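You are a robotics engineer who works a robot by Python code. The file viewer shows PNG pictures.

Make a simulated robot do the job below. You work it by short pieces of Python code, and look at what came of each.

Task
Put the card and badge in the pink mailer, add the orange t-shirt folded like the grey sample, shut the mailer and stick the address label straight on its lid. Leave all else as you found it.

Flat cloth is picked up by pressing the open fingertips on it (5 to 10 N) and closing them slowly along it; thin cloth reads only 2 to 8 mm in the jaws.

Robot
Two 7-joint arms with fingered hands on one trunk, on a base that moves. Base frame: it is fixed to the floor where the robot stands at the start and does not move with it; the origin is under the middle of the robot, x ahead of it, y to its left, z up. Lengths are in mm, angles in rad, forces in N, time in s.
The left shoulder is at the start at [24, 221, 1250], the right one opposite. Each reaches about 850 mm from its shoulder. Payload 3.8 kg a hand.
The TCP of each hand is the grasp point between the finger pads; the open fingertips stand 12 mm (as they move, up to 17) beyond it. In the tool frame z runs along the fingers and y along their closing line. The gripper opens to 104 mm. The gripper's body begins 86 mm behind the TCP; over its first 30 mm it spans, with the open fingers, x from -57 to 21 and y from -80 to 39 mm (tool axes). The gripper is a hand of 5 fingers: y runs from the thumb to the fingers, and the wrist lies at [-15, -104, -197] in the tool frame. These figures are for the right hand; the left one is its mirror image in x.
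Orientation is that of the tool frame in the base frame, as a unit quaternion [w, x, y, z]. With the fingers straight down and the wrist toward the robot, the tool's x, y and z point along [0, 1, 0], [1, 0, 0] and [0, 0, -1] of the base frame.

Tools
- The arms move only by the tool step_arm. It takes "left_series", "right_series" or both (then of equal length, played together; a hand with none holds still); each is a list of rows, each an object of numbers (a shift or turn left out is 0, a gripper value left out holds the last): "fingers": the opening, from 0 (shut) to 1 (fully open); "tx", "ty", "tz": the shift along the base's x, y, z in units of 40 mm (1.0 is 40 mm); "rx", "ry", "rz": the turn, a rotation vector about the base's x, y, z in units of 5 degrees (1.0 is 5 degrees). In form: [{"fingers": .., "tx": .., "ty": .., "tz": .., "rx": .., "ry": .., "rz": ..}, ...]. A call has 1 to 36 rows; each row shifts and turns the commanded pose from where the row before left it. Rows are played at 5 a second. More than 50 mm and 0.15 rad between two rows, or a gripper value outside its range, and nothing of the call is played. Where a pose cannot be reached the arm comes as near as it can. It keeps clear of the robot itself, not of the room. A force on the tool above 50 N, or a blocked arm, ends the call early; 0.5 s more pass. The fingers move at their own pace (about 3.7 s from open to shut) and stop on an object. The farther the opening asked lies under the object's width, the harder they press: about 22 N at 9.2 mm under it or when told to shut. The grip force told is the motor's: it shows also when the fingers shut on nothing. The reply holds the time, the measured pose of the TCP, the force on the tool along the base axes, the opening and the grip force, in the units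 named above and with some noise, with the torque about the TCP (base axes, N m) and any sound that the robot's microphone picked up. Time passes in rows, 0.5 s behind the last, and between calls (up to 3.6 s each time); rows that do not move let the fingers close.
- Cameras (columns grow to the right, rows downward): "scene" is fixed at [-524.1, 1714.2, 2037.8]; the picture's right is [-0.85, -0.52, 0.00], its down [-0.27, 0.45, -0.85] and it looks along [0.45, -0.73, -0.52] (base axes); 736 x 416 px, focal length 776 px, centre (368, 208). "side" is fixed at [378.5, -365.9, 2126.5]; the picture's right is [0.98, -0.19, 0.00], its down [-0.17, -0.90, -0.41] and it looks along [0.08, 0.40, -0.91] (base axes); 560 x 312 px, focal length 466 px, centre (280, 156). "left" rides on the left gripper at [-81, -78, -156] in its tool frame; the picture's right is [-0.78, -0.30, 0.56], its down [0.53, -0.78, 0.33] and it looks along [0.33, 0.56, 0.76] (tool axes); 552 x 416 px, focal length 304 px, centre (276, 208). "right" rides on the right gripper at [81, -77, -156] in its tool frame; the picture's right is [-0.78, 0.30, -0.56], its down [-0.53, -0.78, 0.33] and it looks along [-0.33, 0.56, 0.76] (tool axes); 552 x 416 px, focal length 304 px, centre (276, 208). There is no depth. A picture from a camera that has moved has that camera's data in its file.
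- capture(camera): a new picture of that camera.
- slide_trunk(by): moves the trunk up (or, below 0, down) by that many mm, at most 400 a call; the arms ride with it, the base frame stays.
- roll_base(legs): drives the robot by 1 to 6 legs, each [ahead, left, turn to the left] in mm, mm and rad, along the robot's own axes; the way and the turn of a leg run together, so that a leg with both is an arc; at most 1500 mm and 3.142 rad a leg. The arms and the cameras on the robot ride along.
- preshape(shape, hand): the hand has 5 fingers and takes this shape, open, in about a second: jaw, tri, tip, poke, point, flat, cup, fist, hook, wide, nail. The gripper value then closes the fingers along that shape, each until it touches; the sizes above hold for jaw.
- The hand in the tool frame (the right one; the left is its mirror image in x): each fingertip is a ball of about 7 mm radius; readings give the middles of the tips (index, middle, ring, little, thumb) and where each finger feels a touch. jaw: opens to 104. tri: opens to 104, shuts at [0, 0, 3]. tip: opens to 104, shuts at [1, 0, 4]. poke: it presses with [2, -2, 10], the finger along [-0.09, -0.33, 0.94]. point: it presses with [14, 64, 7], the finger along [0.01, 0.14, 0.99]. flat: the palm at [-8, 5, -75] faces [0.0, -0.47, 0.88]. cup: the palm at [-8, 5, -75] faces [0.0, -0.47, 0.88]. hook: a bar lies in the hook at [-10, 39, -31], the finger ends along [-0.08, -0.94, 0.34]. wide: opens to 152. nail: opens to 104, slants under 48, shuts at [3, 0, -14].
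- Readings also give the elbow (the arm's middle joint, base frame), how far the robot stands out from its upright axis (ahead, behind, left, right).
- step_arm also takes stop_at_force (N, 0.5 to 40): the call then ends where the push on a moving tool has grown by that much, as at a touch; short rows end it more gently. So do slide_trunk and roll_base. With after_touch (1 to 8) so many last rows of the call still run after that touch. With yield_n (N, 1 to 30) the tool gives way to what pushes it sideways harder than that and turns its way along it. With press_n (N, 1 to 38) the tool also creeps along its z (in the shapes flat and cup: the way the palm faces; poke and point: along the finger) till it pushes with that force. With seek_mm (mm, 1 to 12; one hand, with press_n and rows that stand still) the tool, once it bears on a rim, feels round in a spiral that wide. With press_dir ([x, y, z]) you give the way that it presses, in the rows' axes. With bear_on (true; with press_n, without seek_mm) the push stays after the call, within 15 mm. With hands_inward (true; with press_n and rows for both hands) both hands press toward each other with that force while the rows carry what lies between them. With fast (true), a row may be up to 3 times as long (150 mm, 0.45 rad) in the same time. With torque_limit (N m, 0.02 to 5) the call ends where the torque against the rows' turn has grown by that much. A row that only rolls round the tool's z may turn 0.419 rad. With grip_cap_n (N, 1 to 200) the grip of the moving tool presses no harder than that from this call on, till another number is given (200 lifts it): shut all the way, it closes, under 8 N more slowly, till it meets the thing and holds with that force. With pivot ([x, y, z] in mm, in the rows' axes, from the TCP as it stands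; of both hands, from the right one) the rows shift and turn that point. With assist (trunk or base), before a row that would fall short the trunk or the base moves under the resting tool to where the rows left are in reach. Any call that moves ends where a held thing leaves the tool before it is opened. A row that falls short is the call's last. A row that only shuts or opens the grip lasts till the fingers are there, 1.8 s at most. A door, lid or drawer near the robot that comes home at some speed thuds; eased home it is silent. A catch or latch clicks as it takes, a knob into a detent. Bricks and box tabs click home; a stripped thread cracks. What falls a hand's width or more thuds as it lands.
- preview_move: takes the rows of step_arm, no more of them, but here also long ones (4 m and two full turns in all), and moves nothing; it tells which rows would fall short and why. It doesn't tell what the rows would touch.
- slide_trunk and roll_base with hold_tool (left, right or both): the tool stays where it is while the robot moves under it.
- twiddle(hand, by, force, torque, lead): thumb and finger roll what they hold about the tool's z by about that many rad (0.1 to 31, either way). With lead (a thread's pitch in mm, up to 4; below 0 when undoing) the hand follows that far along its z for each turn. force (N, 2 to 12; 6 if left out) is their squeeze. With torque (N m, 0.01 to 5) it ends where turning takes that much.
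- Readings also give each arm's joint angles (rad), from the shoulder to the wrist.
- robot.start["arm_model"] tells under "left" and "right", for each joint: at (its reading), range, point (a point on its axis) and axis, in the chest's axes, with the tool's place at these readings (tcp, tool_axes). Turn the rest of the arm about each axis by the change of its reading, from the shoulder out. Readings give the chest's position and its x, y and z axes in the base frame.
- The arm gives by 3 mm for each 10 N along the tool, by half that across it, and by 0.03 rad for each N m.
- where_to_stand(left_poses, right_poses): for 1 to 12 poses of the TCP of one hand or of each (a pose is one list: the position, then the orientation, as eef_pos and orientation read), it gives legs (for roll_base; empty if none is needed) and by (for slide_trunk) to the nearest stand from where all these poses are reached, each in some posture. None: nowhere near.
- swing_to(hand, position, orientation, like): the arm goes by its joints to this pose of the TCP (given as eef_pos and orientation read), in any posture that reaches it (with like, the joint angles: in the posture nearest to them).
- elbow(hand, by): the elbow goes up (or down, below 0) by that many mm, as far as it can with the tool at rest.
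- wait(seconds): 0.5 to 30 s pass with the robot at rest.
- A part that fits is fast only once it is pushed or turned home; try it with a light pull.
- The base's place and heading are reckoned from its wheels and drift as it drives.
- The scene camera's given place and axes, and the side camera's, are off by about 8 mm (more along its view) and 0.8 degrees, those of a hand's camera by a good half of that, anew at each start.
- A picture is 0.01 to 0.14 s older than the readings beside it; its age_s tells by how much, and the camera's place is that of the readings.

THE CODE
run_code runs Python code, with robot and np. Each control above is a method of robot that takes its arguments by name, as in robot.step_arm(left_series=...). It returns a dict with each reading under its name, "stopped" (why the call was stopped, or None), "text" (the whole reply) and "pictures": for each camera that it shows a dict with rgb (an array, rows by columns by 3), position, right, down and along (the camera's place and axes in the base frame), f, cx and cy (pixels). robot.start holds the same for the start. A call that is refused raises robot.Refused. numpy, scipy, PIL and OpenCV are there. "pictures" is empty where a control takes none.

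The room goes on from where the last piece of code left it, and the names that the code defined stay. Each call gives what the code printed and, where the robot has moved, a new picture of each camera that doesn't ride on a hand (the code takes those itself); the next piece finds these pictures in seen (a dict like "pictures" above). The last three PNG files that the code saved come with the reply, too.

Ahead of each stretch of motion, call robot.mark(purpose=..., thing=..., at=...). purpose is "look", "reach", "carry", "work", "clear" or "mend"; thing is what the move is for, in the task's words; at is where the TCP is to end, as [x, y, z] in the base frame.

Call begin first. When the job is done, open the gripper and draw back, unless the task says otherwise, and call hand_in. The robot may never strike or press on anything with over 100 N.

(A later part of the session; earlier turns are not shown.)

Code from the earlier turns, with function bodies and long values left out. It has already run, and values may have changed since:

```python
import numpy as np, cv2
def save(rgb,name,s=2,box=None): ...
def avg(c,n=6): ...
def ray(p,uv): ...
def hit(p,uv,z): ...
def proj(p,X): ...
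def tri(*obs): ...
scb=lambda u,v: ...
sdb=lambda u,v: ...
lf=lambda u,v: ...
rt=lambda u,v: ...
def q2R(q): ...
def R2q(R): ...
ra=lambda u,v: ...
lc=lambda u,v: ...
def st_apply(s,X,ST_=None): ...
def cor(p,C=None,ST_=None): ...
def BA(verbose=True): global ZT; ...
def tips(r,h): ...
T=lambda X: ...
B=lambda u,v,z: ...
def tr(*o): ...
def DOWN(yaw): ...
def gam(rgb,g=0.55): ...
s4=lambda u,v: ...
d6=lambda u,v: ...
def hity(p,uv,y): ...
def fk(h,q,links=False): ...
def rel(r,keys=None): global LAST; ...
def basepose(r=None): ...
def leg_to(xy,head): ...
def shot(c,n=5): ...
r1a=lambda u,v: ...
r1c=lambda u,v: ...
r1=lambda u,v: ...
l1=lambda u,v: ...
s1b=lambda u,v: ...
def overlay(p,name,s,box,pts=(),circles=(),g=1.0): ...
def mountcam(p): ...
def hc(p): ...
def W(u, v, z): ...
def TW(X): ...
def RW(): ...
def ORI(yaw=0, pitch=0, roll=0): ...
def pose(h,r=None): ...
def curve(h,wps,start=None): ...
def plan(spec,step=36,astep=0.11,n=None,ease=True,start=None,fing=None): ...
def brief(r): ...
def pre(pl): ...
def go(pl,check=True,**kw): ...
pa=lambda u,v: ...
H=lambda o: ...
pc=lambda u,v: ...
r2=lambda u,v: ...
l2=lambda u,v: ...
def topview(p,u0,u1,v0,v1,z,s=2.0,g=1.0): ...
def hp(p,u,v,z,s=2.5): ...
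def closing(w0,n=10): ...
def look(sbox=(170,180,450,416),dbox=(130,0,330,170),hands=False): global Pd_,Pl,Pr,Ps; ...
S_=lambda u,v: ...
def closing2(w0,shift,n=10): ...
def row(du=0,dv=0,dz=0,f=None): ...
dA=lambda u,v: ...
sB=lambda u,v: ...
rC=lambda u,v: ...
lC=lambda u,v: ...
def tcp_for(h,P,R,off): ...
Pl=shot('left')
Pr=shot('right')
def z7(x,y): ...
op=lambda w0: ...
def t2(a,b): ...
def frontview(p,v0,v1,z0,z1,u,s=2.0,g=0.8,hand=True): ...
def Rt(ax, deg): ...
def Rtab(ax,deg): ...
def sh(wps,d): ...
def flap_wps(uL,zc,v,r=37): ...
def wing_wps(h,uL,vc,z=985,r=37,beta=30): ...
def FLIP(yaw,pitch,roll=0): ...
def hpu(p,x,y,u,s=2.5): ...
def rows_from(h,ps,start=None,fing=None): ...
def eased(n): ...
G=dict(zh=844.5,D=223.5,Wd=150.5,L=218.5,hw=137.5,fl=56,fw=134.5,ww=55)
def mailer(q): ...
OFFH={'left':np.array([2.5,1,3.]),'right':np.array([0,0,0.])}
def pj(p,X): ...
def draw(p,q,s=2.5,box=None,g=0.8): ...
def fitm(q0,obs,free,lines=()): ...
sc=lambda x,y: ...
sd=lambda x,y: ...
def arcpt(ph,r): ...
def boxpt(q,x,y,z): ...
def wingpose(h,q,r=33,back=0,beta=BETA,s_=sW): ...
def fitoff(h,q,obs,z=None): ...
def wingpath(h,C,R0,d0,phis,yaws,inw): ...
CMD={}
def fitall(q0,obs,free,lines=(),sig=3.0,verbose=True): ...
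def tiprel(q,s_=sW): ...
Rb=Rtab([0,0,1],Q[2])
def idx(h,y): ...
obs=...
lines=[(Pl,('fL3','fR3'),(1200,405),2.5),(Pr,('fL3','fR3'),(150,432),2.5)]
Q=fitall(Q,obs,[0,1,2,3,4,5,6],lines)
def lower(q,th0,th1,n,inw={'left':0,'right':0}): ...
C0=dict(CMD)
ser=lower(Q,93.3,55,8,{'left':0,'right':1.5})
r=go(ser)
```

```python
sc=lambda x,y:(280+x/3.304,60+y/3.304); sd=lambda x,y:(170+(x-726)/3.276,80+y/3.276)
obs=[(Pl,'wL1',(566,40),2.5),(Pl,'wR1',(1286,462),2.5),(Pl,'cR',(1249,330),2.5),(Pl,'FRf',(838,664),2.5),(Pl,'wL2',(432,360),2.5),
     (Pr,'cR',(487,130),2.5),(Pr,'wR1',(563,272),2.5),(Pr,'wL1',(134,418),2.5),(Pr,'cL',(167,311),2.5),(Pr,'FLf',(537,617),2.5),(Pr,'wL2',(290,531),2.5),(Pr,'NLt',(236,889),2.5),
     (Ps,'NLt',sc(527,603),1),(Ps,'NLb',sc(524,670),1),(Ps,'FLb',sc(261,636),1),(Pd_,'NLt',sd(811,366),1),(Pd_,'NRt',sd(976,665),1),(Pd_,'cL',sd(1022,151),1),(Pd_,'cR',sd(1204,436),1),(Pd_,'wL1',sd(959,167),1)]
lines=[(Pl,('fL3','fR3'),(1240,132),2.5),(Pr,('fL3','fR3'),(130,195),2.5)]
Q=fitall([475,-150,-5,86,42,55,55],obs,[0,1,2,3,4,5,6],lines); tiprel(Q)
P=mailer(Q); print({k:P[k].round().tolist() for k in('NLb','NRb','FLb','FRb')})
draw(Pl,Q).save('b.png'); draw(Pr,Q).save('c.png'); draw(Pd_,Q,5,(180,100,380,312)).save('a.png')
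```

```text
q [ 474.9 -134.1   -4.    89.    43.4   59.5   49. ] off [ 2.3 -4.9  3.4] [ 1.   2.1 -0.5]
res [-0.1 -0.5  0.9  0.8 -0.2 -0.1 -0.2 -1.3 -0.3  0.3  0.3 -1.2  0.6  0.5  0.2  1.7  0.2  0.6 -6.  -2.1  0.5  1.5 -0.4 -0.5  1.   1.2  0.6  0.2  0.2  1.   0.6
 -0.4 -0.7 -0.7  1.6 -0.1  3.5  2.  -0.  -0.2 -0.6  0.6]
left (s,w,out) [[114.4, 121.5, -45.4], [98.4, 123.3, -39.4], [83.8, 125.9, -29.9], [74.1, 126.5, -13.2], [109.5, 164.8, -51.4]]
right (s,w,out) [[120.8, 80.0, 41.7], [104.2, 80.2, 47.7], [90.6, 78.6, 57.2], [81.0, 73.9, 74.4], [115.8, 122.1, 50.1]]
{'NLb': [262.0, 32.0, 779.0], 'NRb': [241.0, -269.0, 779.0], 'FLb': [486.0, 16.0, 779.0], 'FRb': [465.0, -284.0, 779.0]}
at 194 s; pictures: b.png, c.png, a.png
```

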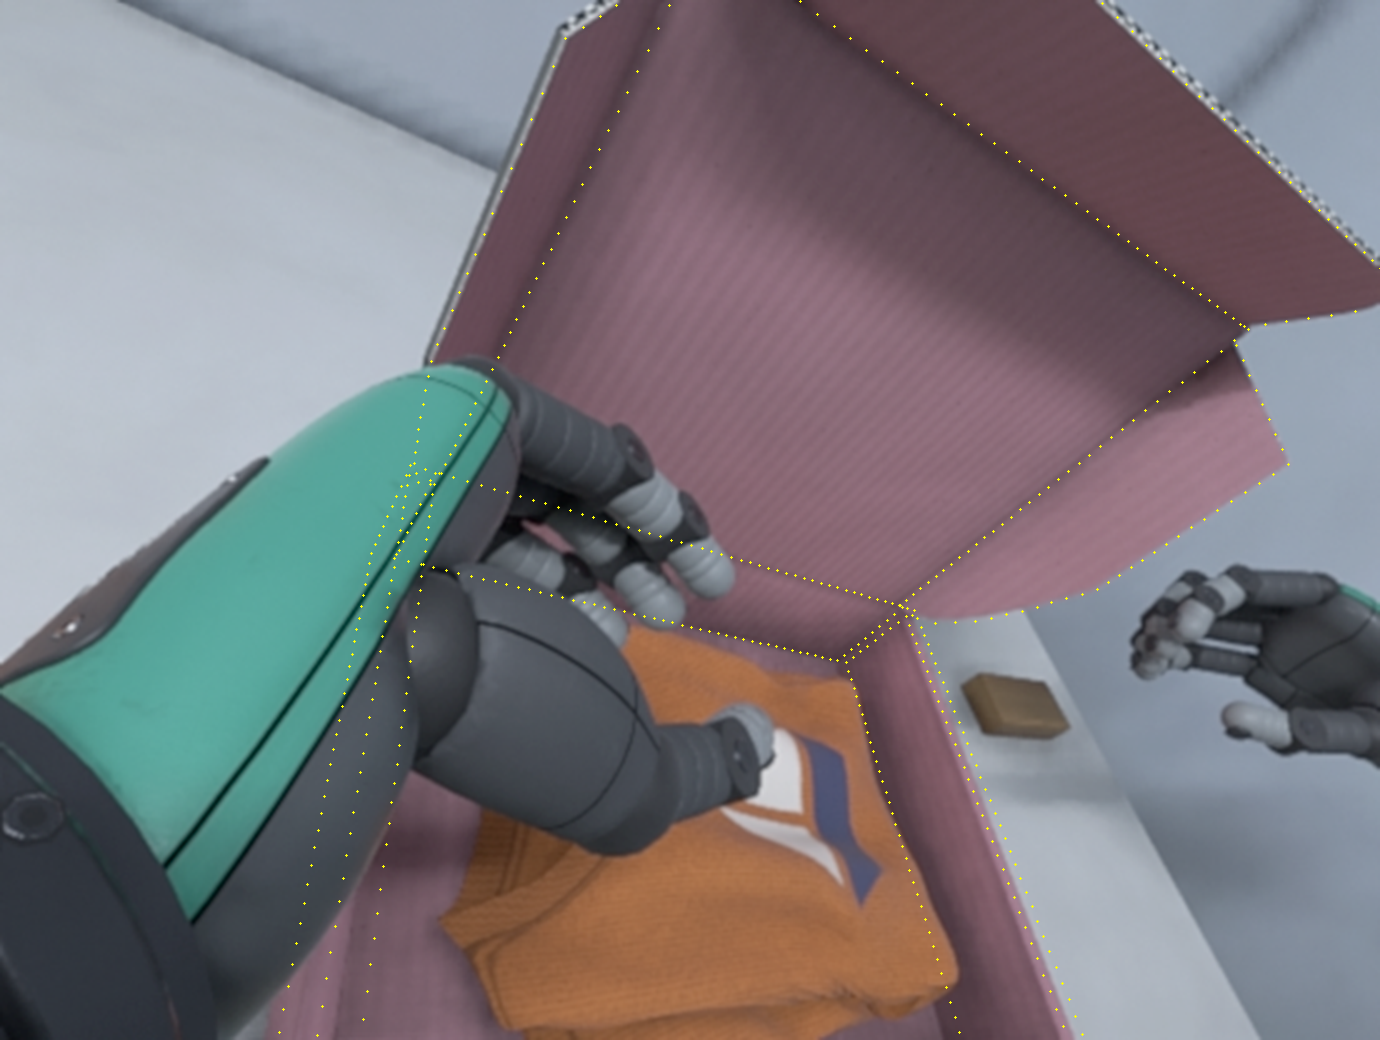

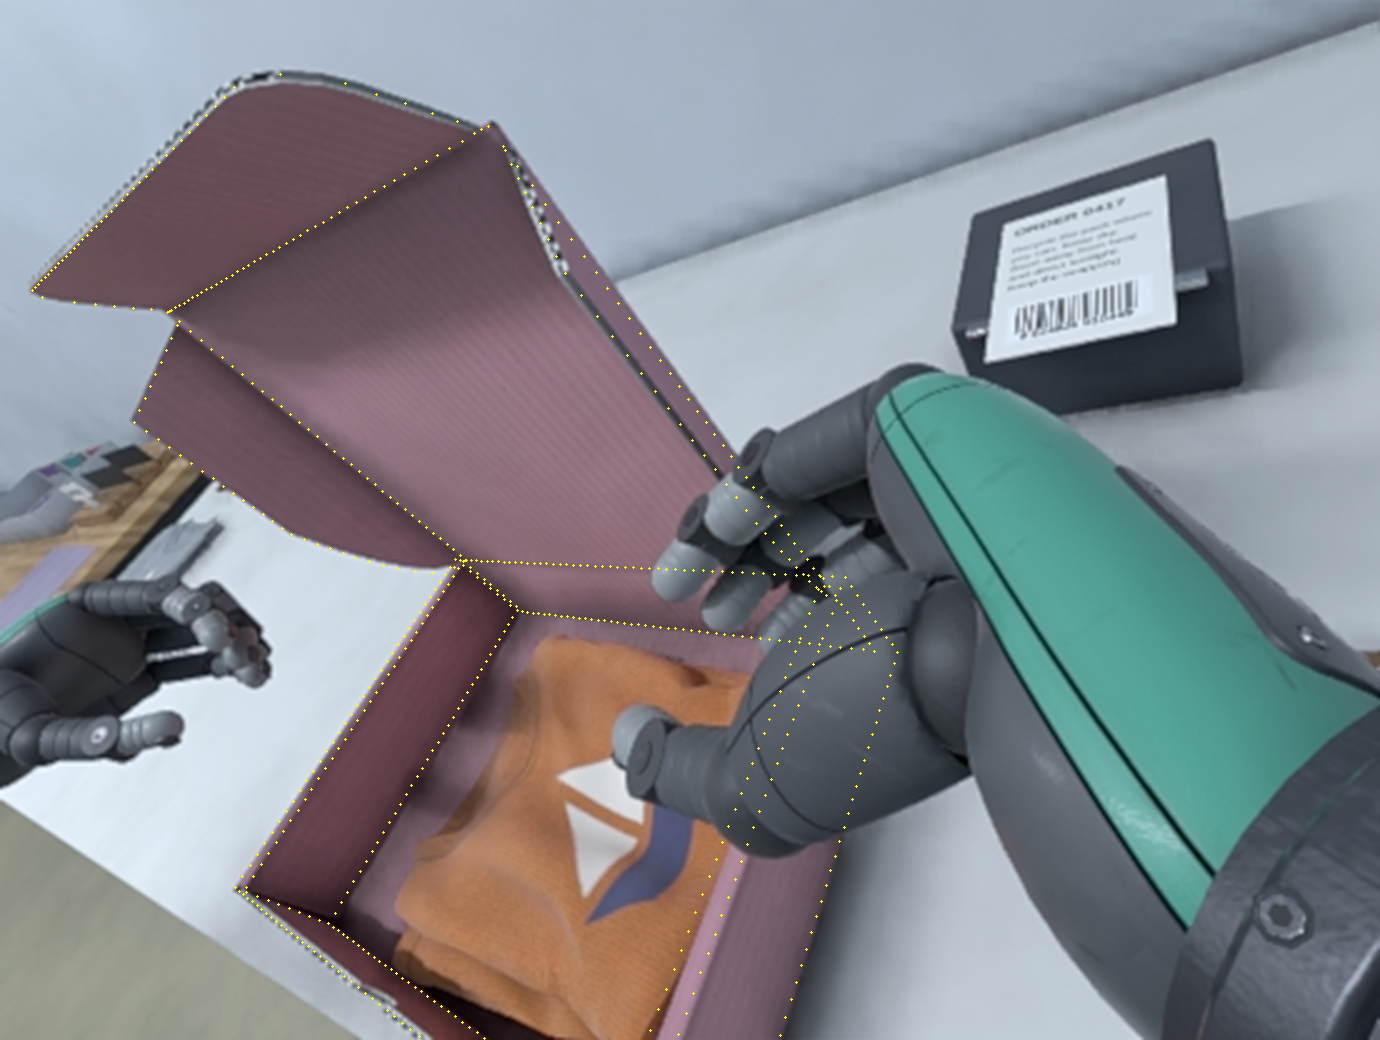

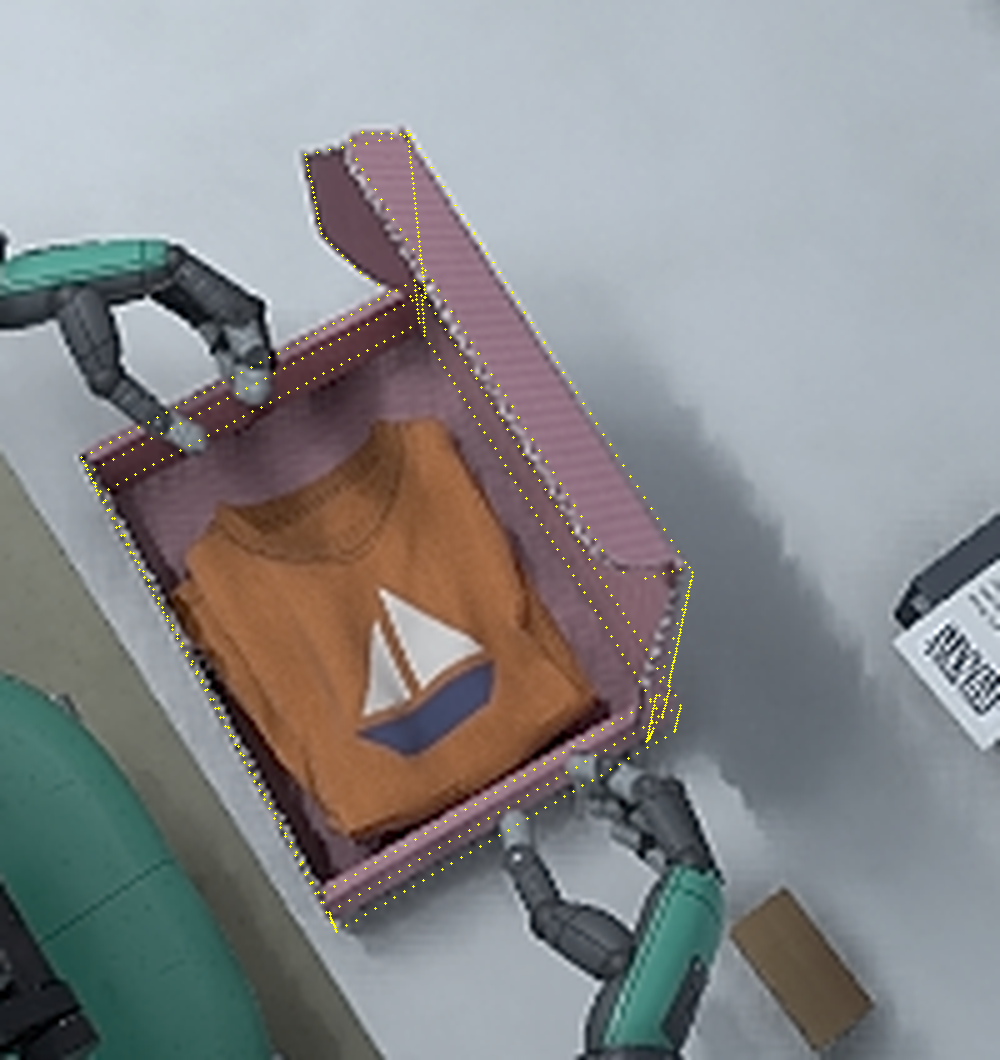

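```python
def lidframe(q,th=None):
    t=np.radians(q[3] if th is None else th); Rb=Rtab([0,0,1],q[2])
    return boxpt(q,0,0,G['zh']),Rb@[-np.cos(t),0,np.sin(t)],Rb@[-np.sin(t),0,-np.cos(t)],Rb@[0,1,0]
def lidpt(h,q,s_,w,out,th=None):
    H0,e,n,y=lidframe(q,th); s=1 if h=='left' else -1
    return H0+s_*e+w*n+s*(G['hw']+out)*y+OFFH[h]
def lidR(h,q,yaw,th=None,beta=0):
    s=1 if h=='left' else -1; th=q[3] if th is None else th
    return Rt(Rtab([0,0,1],q[2])@[0,1,0],th-90)@ORI(q[2]+s*yaw,0,-s*(90-beta))
CG={'left':dict(r0=37,r1=32,ph0=59.5),'right':dict(r0=46,r1=41.5,ph0=49)}; sC=170; TOFF=12
def thumb_wo(r,ph): a=np.radians(ph); return r*np.sin(a)-TOFF*np.cos(a), r*np.cos(a)+TOFF*np.sin(a)
for h,c in CG.items():
    wT,oT=thumb_wo(c['r1'],97); dw=wT+9.0; do=oT+15; c['yaw']=-np.degrees(np.arctan2(do,dw)); c['g']=np.hypot(dw,do)-14.5; print(h,wT,oT,c)
def cgpose(h,q,w,out,th=None,s_=sC):
    c=CG[h]; R=lidR(h,q,c['yaw'],th,beta=3); return W(*lidpt(h,q,s_,w,out,th))-R@np.array([0,-(c['g']/2+7.5),3.0]),R
spec={}; spec1={}
for h,c in CG.items():
    s=1 if h=='left' else -1; w0,o0=thumb_wo(c['r0'],c['ph0']); pre_=cgpose(h,Q,w0-2,o0+22)
    via=(W(*lidpt(h,Q,145,85,62 if h=='left' else 72)),lidR(h,Q,-6,beta=12)); via2=(W(*lidpt(h,Q,165,35,66 if h=='left' else 76)),lidR(h,Q,-18,beta=6))
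    spec1[h]=[via,via2,pre_]
    spec[h]=spec1[h]+[cgpose(h,Q,*thumb_wo(c['r1'],97),th=t) for t in(89,65,45,22)]
    print(h,[TW(p).round().tolist() for p,R in spec[h]])
pre(plan(spec,n=34))
```

```text
left 33.22390897338408 8.010734830731149 {'r0': 37, 'r1': 32, 'ph0': 59.5, 'yaw': np.float64(-28.589028625155347), 'g': np.float64(33.586925524957906)}
right 42.65309741397664 6.852976068382249 {'r0': 46, 'r1': 41.5, 'ph0': 49, 'yaw': np.float64(-22.931858215788893), 'g': np.float64(41.58560453006678)}
left [[404.0, 66.0, 991.0], [453.0, 67.0, 1012.0], [486.0, 40.0, 1018.0], [473.0, -2.0, 1018.0], [405.0, 3.0, 998.0], [359.0, 6.0, 961.0], [325.0, 8.0, 902.0]]
right [[374.0, -335.0, 988.0], [423.0, -342.0, 1008.0], [462.0, -322.0, 1014.0], [448.0, -267.0, 1014.0], [381.0, -262.0, 992.0], [336.0, -259.0, 953.0], [303.0, -256.0, 893.0]]
PREVIEW every row is in reach
at 194 s; pictures: scene, side
```

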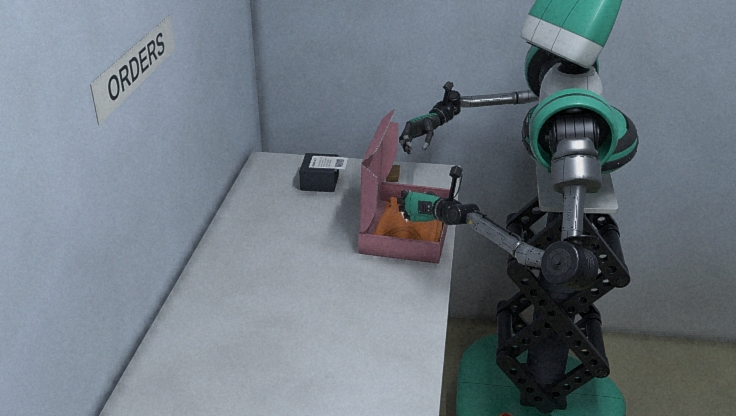

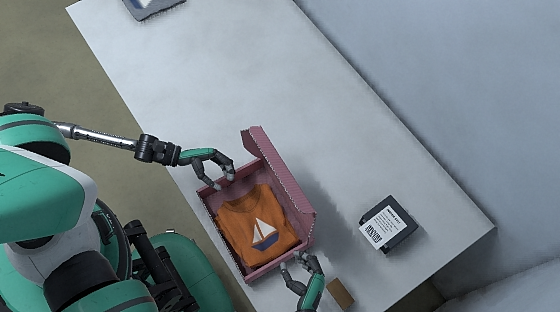

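```python
robot.mark(purpose='mend',thing='mailer lid and wings',at=spec1['left'][-1][0].tolist())
pl=plan(spec1,step=30,astep=0.1,fing={h:[(0.1,CG[h]['g']/104)] for h in CG}); print(len(pl['left_series']))
r=go(pl); print(r['left_fingertips'],r['right_fingertips'],r['stands out'])
for h in CG: CMD[h]=spec1[h][-1]
look(sbox=(280,60,500,290),dbox=(170,80,400,312),hands=True)
draw(Pl,Q).save('b.png'); draw(Pr,Q).save('c.png'); tiprel(Q)
```

```text
11
PREVIEW every row is in reach
t 197.3 stopped=None
 left tcp(table) [ 485.1   40.7 1017.8] F [ 0.5 -0.  -0.5] grip 34.6/0.0N elbow [ 204.  308. 1143.] q [1.17, 0.66, -1.51, 0.88, -0.06, 1.26, 2.69]
 right tcp(table) [ 461.4 -321.4 1014.2] F [-0.9  0.   0.2] grip 42.0/0.1N elbow [ 111. -469. 1059.] q [0.53, 0.69, -0.24, 1.03, 2.27, -1.43, -0.13]
  | left joints allow a turn about the tool's z of: [0.349, -0.349]
  | right joints allow a turn about the tool's z of: [1.92, -0.698]
[[-5.4, 23.9, 4.6], [11.2, 24.1, 4.2], [27.7, 24.0, 0.1], [42.3, 26.2, -11.7], [-0.2, -24.4, 2.6]] [[5.6, 28.0, 4.8], [-10.3, 28.1, 4.2], [-28.2, 28.0, -0.3], [-42.9, 30.7, -12.0], [0.3, -28.7, 3.5]] [610.0, 350.0, 430.0, 520.0]
left (s,w,out) [[175.1, -17.3, 26.6], [158.5, -18.0, 27.6], [142.3, -20.3, 32.0], [128.3, -28.2, 42.0], [170.0, 24.1, 51.6]]
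right (s,w,out) [[175.6, -25.4, 36.6], [159.7, -26.1, 37.9], [142.0, -28.1, 42.8], [127.9, -35.5, 53.1], [170.2, 26.0, 60.6]]
at 197 s; pictures: scene, side, a.png, b.png, c.png
```

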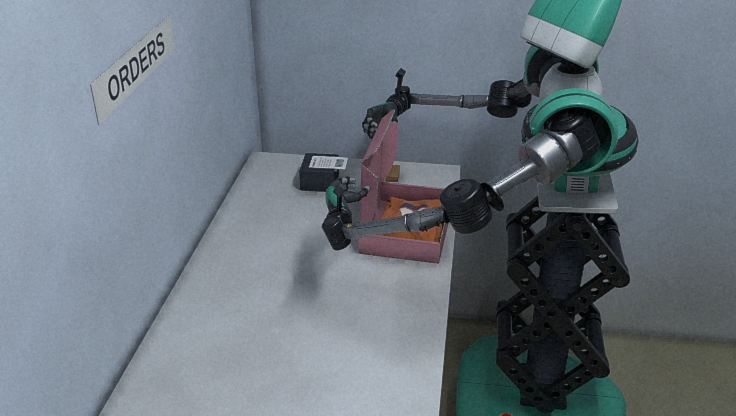

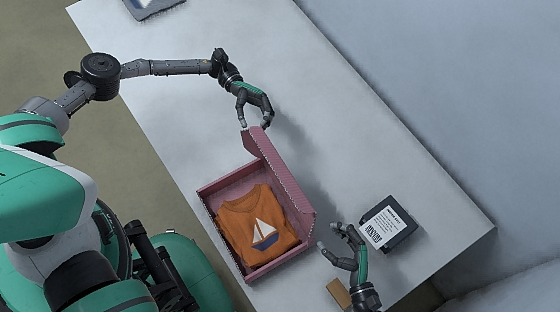

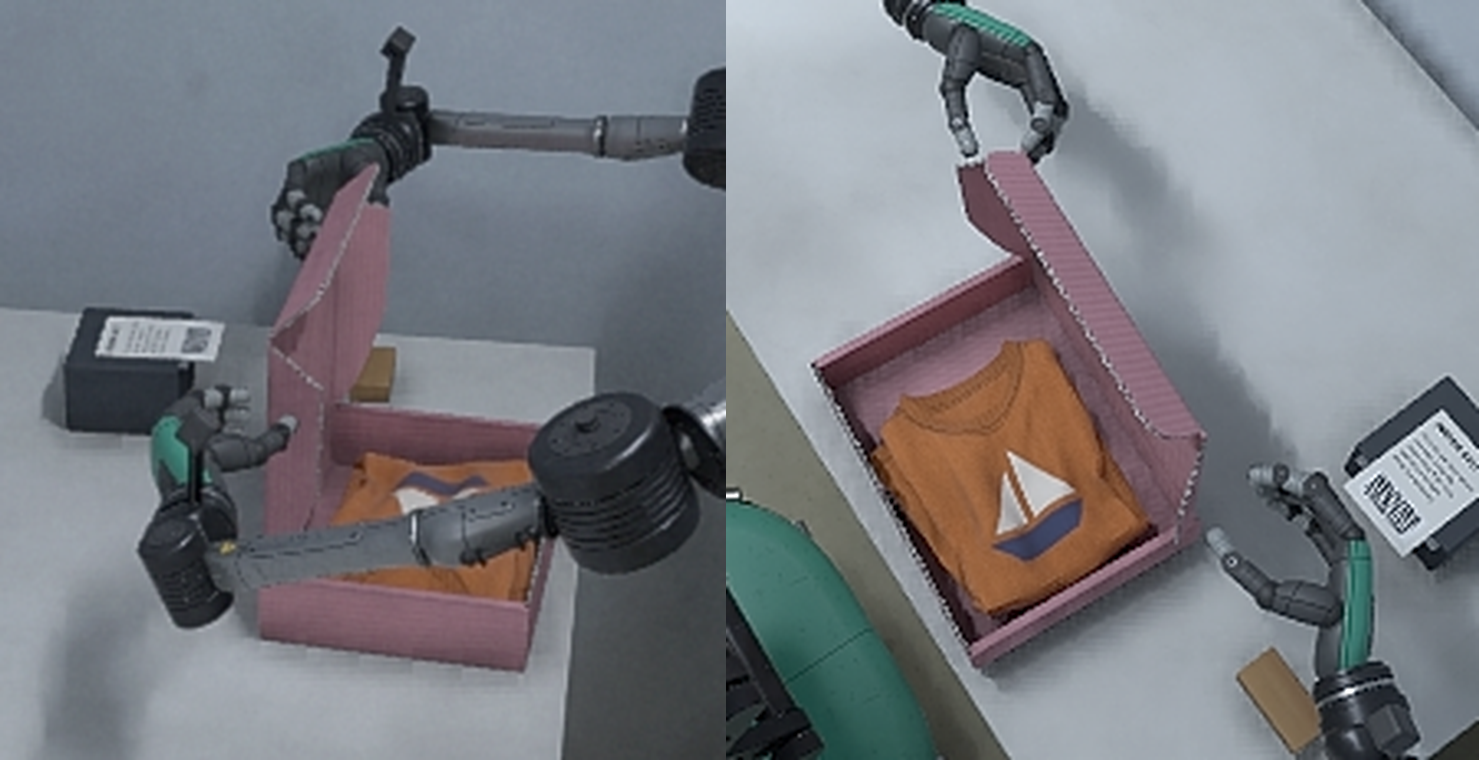

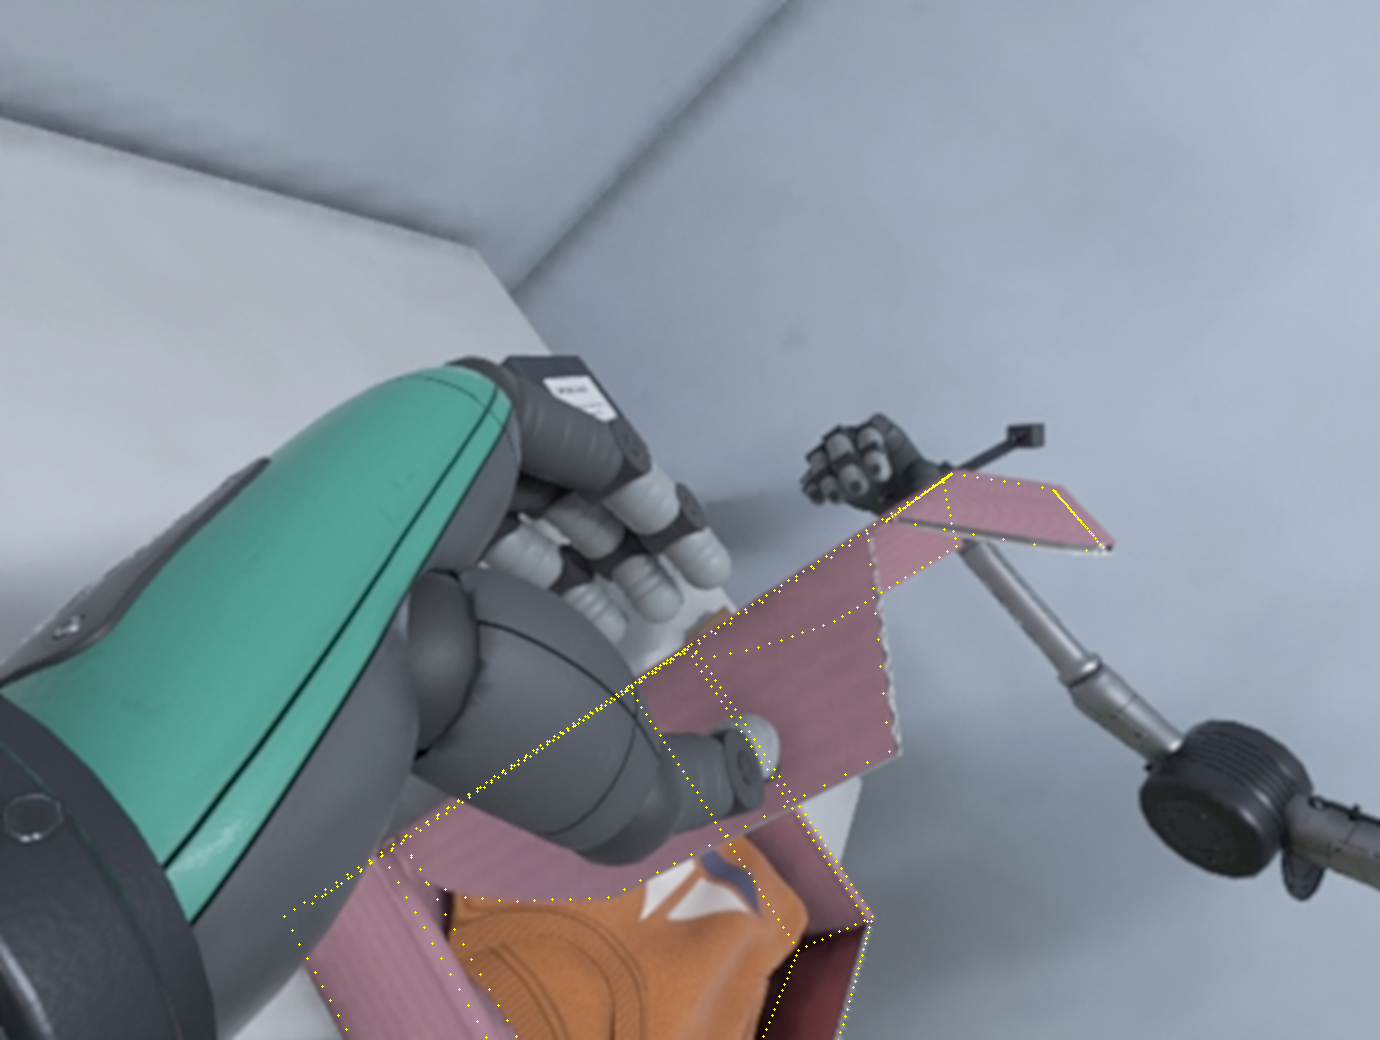

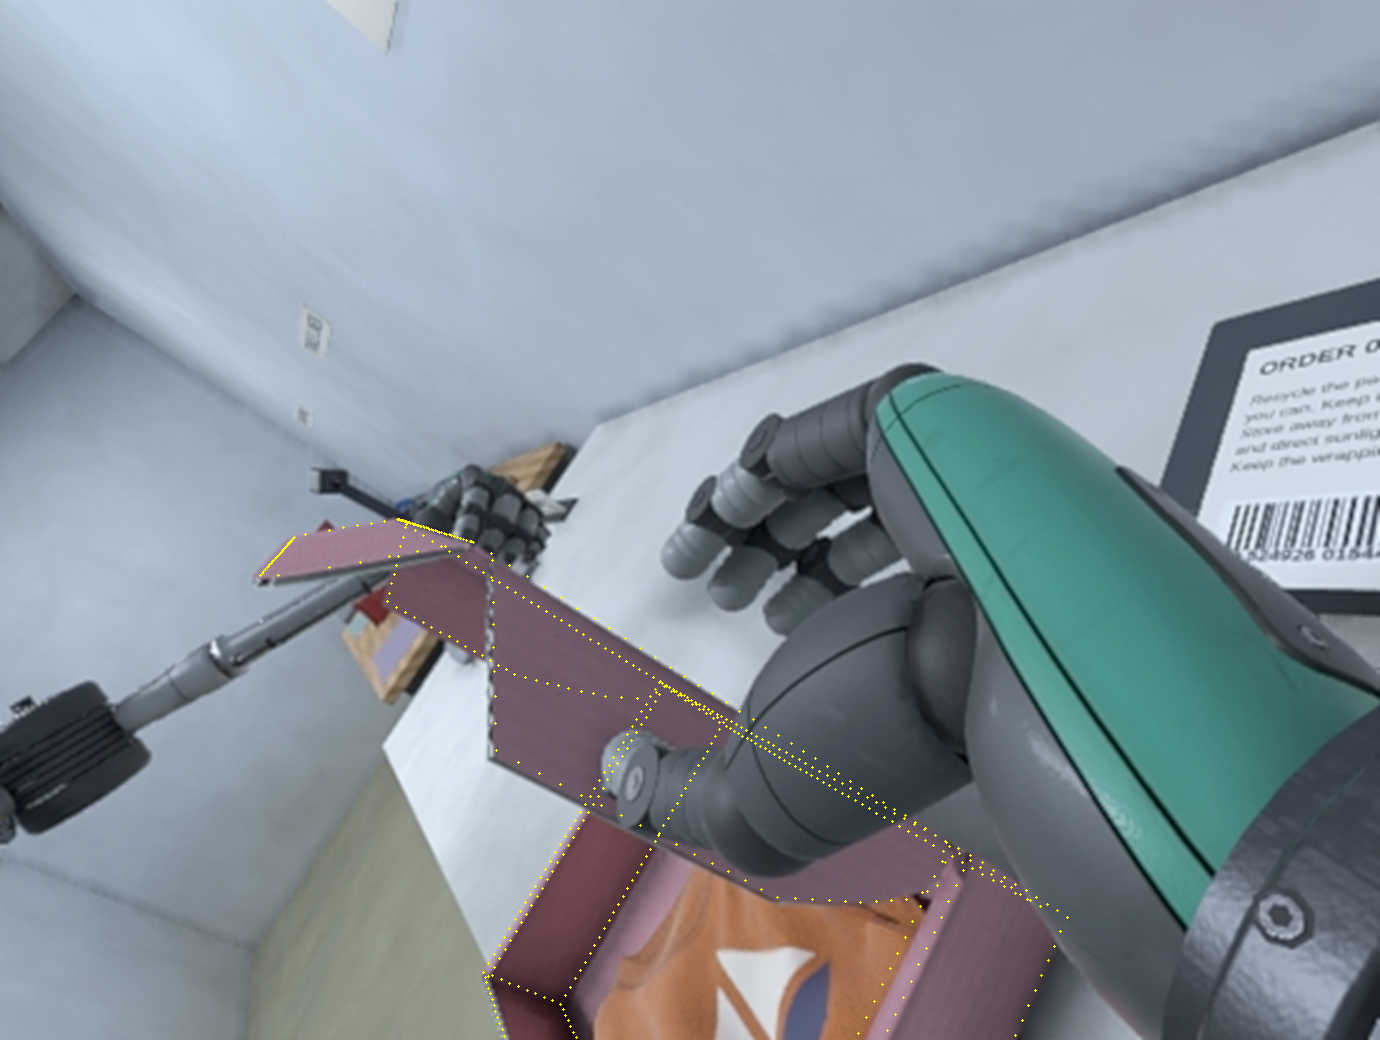

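```python
ser={}; full={}; C0=dict(CMD)
for h,c in CG.items():
    w0,o0=thumb_wo(c['r0'],c['ph0']); ps=[cgpose(h,Q,w0-1.5,o0+14),cgpose(h,Q,w0-0.5,o0+4)]
    for f in(0.12,0.36,0.6,0.8,0.93,1.0):
        w,o=thumb_wo(c['r0']+(c['r1']-c['r0'])*f,c['ph0']+(97-c['ph0'])*f); ps.append(cgpose(h,Q,w,o-1.5*f))
    c['wo']=(w,o-1.5)
    ser[h+'_series']=rows_from(h,ps,start=CMD[h])
    full[h+'_series']=rows_from(h,ps+[cgpose(h,Q,w,o,th=t) for t in np.linspace(89,20,15)[1:]],start=CMD[h]); CMD[h]=ps[-1]
if pre(full):
    robot.mark(purpose='work',thing='mailer lid wings',at=CMD['left'][0].tolist())
    r=go(ser,check=False); print(r['left_fingertips'],r['right_fingertips'])
    look(sbox=(280,60,500,290),dbox=(170,80,400,312),hands=True)
    Q[5]=Q[6]=97; draw(Pl,Q).save('b.png'); draw(Pr,Q).save('c.png'); tiprel(Q)
else: CMD.update(C0)
```

```text
PREVIEW every row is in reach
t 199.3 stopped=None
 left tcp(table) [ 472.9   -1.9 1017.2] F [ 0.4  3.3 -0.7] grip 34.6/0.1N elbow [ 201.  311. 1140.] q [1.15, 0.67, -1.5, 1.04, -0.06, 1.12, 2.69]
 right tcp(table) [ 447.8 -265.4 1013. ] F [-0.5 -3.1 -0.1] grip 40.9/0.0N elbow [  88. -467. 1043.] q [0.41, 0.68, -0.26, 1.26, 2.27, -1.26, -0.08]
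  | left_touch: [-, -, -, -, [0.4, -21.3, 7.6]]
  | right_touch: [-, -, -, -, [1.6, -26.5, 9.7]]
  | left joints allow a turn about the tool's z of: [0.524, -0.349]
  | right joints allow a turn about the tool's z of: [2.094, -1.047]
[[-5.4, 23.9, 4.6], [11.2, 24.1, 4.2], [27.7, 24.0, 0.1], [42.3, 26.2, -11.7], [-0.2, -24.4, 2.6]] [[5.6, 28.0, 4.8], [-10.3, 28.1, 4.2], [-28.2, 28.0, -0.3], [-42.9, 30.7, -12.0], [0.2, -29.2, 4.5]]
left (s,w,out) [[174.7, -8.0, -16.8], [158.1, -8.8, -15.8], [141.9, -11.1, -11.4], [127.9, -19.1, -1.5], [169.5, 33.3, 8.3]]
right (s,w,out) [[174.7, -7.9, -18.2], [158.8, -8.6, -17.0], [141.2, -10.6, -12.0], [127.0, -18.1, -1.7], [169.2, 44.3, 5.0]]
at 199 s; pictures: scene, side, a.png, b.png, c.png
```

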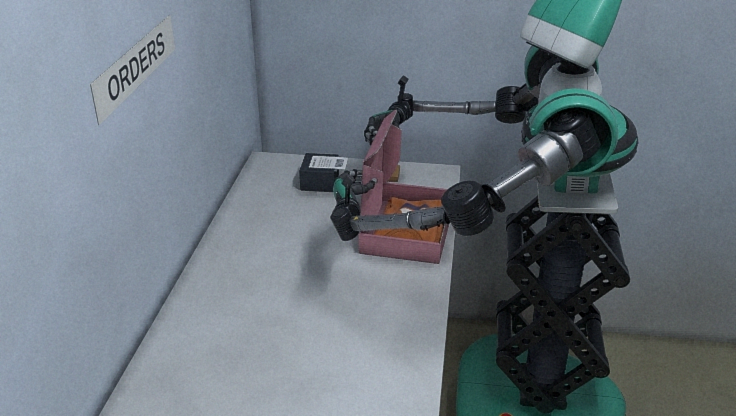

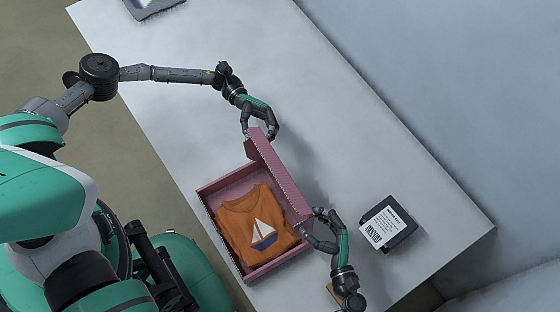

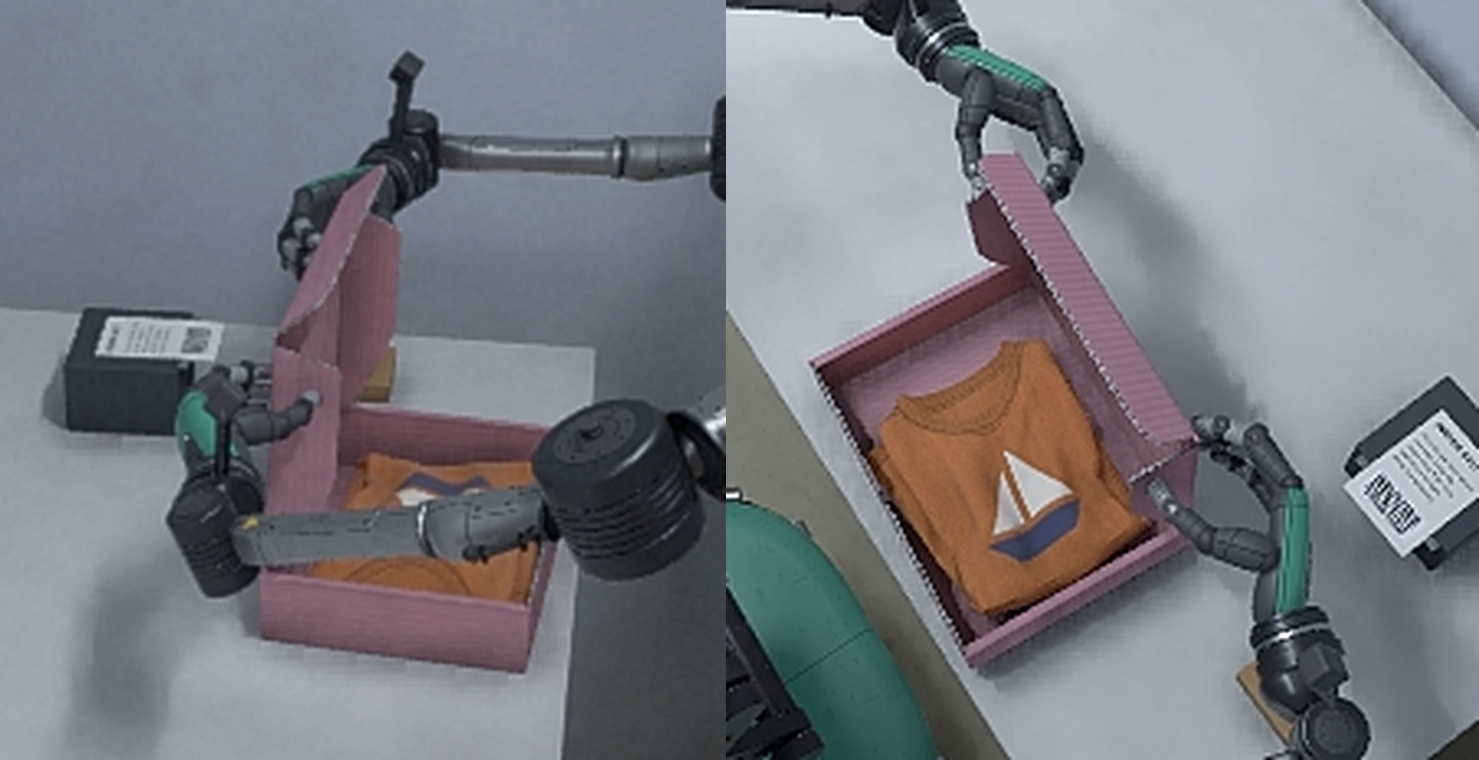

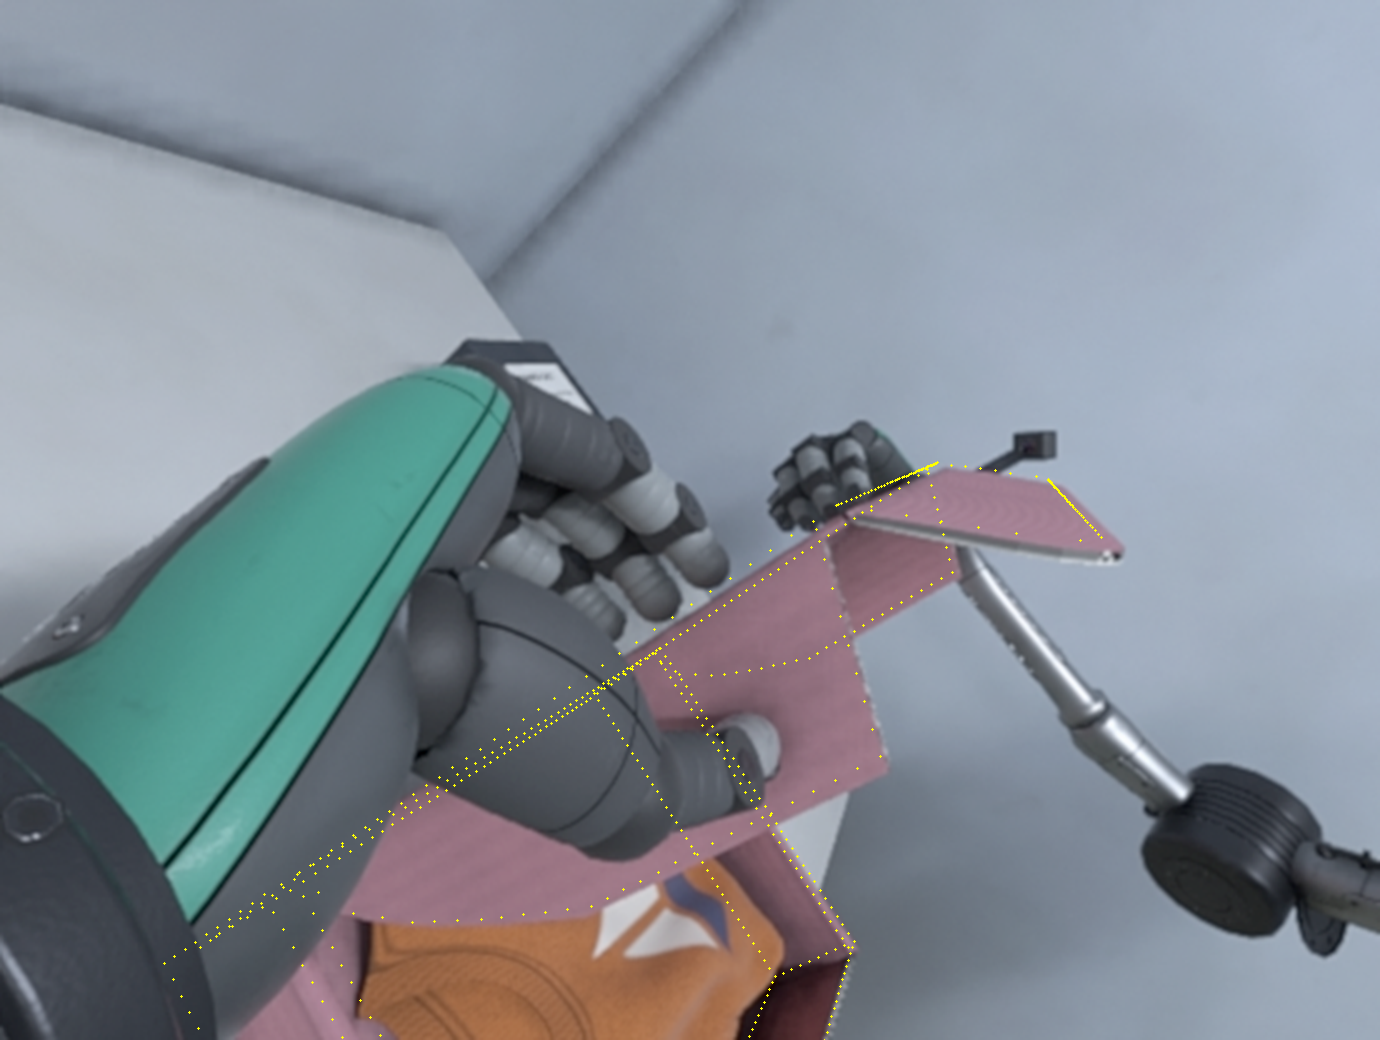

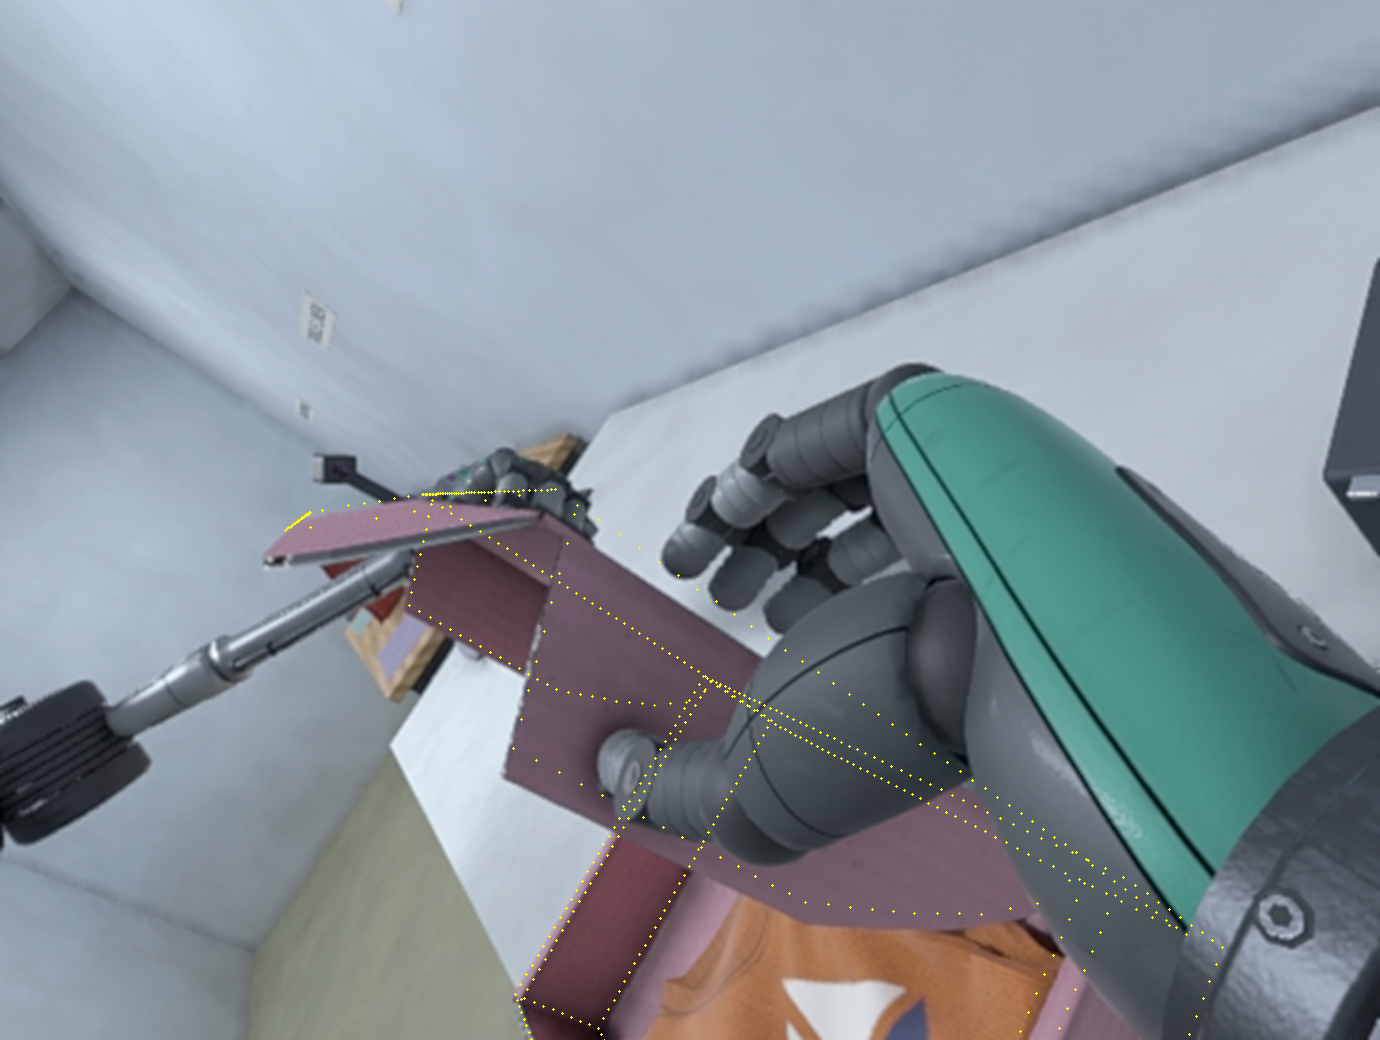

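```python
obs=[(Pl,'wL1',(889,770),2.5),(Pl,'wR1',(957,577),2.5),(Pl,'wL0',(826,535),2.5),(Pl,'NRt',(855,950),2.5),(Pl,'wL2',(592,916),2.5),
     (Pr,'cR',(540,517),2.5),(Pr,'wR1',(503,776),2.5),(Pr,'wL1',(405,607),2.5),(Pr,'wR2',(803,922),2.5),(Pr,'NLt',(517,999),2.5),
     (Ps,'NLt',sc(528,604),1),(Ps,'NLb',sc(525,671),1),(Ps,'FLb',sc(262,637),1),(Ps,'wL1',sc(337,367),1),(Ps,'wR1',sc(401,231),1),(Ps,'cL',sc(277,336),1),
     (Pd_,'NLt',sd(810,364),1),(Pd_,'NRt',sd(970,664),1),(Pd_,'cL',sd(1018,154),1),(Pd_,'cR',sd(1196,437),1),(Pd_,'wL1',sd(968,201),1),(Pd_,'wR1',sd(1130,481),1)]
Q=fitall(Q,obs,[0,1,2,3,5,6]); tiprel(Q)
draw(Pl,Q).save('b.png'); draw(Pr,Q).save('c.png'); draw(Pd_,Q,5,(180,100,380,312)).save('a.png')
```

```text
q [ 472.8 -133.6   -4.5   88.1   43.4   97.    99.3] off [ 3.8 -2.3  5.5] [ 0.4 -2.4 -0.3]
res [-0.3 -0.2  0.5  1.   0.2  0.3  0.9 -0.4 -0.9 -0.1  0.5 -0.4 -0.2  0.   0.5  2.4 -0.3 -0.1 -0.9 -0.5  0.7  1.5  0.3  0.5  0.   0.7  2.   2.1 -0.3  0.1 -1.4
  0.3  0.1 -0.4 -0.4 -0.4  1.3 -0.6  3.4  3.2 -0.4  2.1  1.4  0.1]
left (s,w,out) [[172.5, -10.2, -19.8], [155.9, -10.7, -18.8], [139.6, -12.7, -14.4], [125.6, -20.4, -4.4], [167.9, 31.5, 4.9]]
right (s,w,out) [[174.3, -14.1, -22.4], [158.4, -14.5, -21.2], [140.7, -16.4, -16.3], [126.5, -23.7, -6.0], [169.6, 38.0, 1.3]]
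at 199 s; pictures: b.png, c.png, a.png
```

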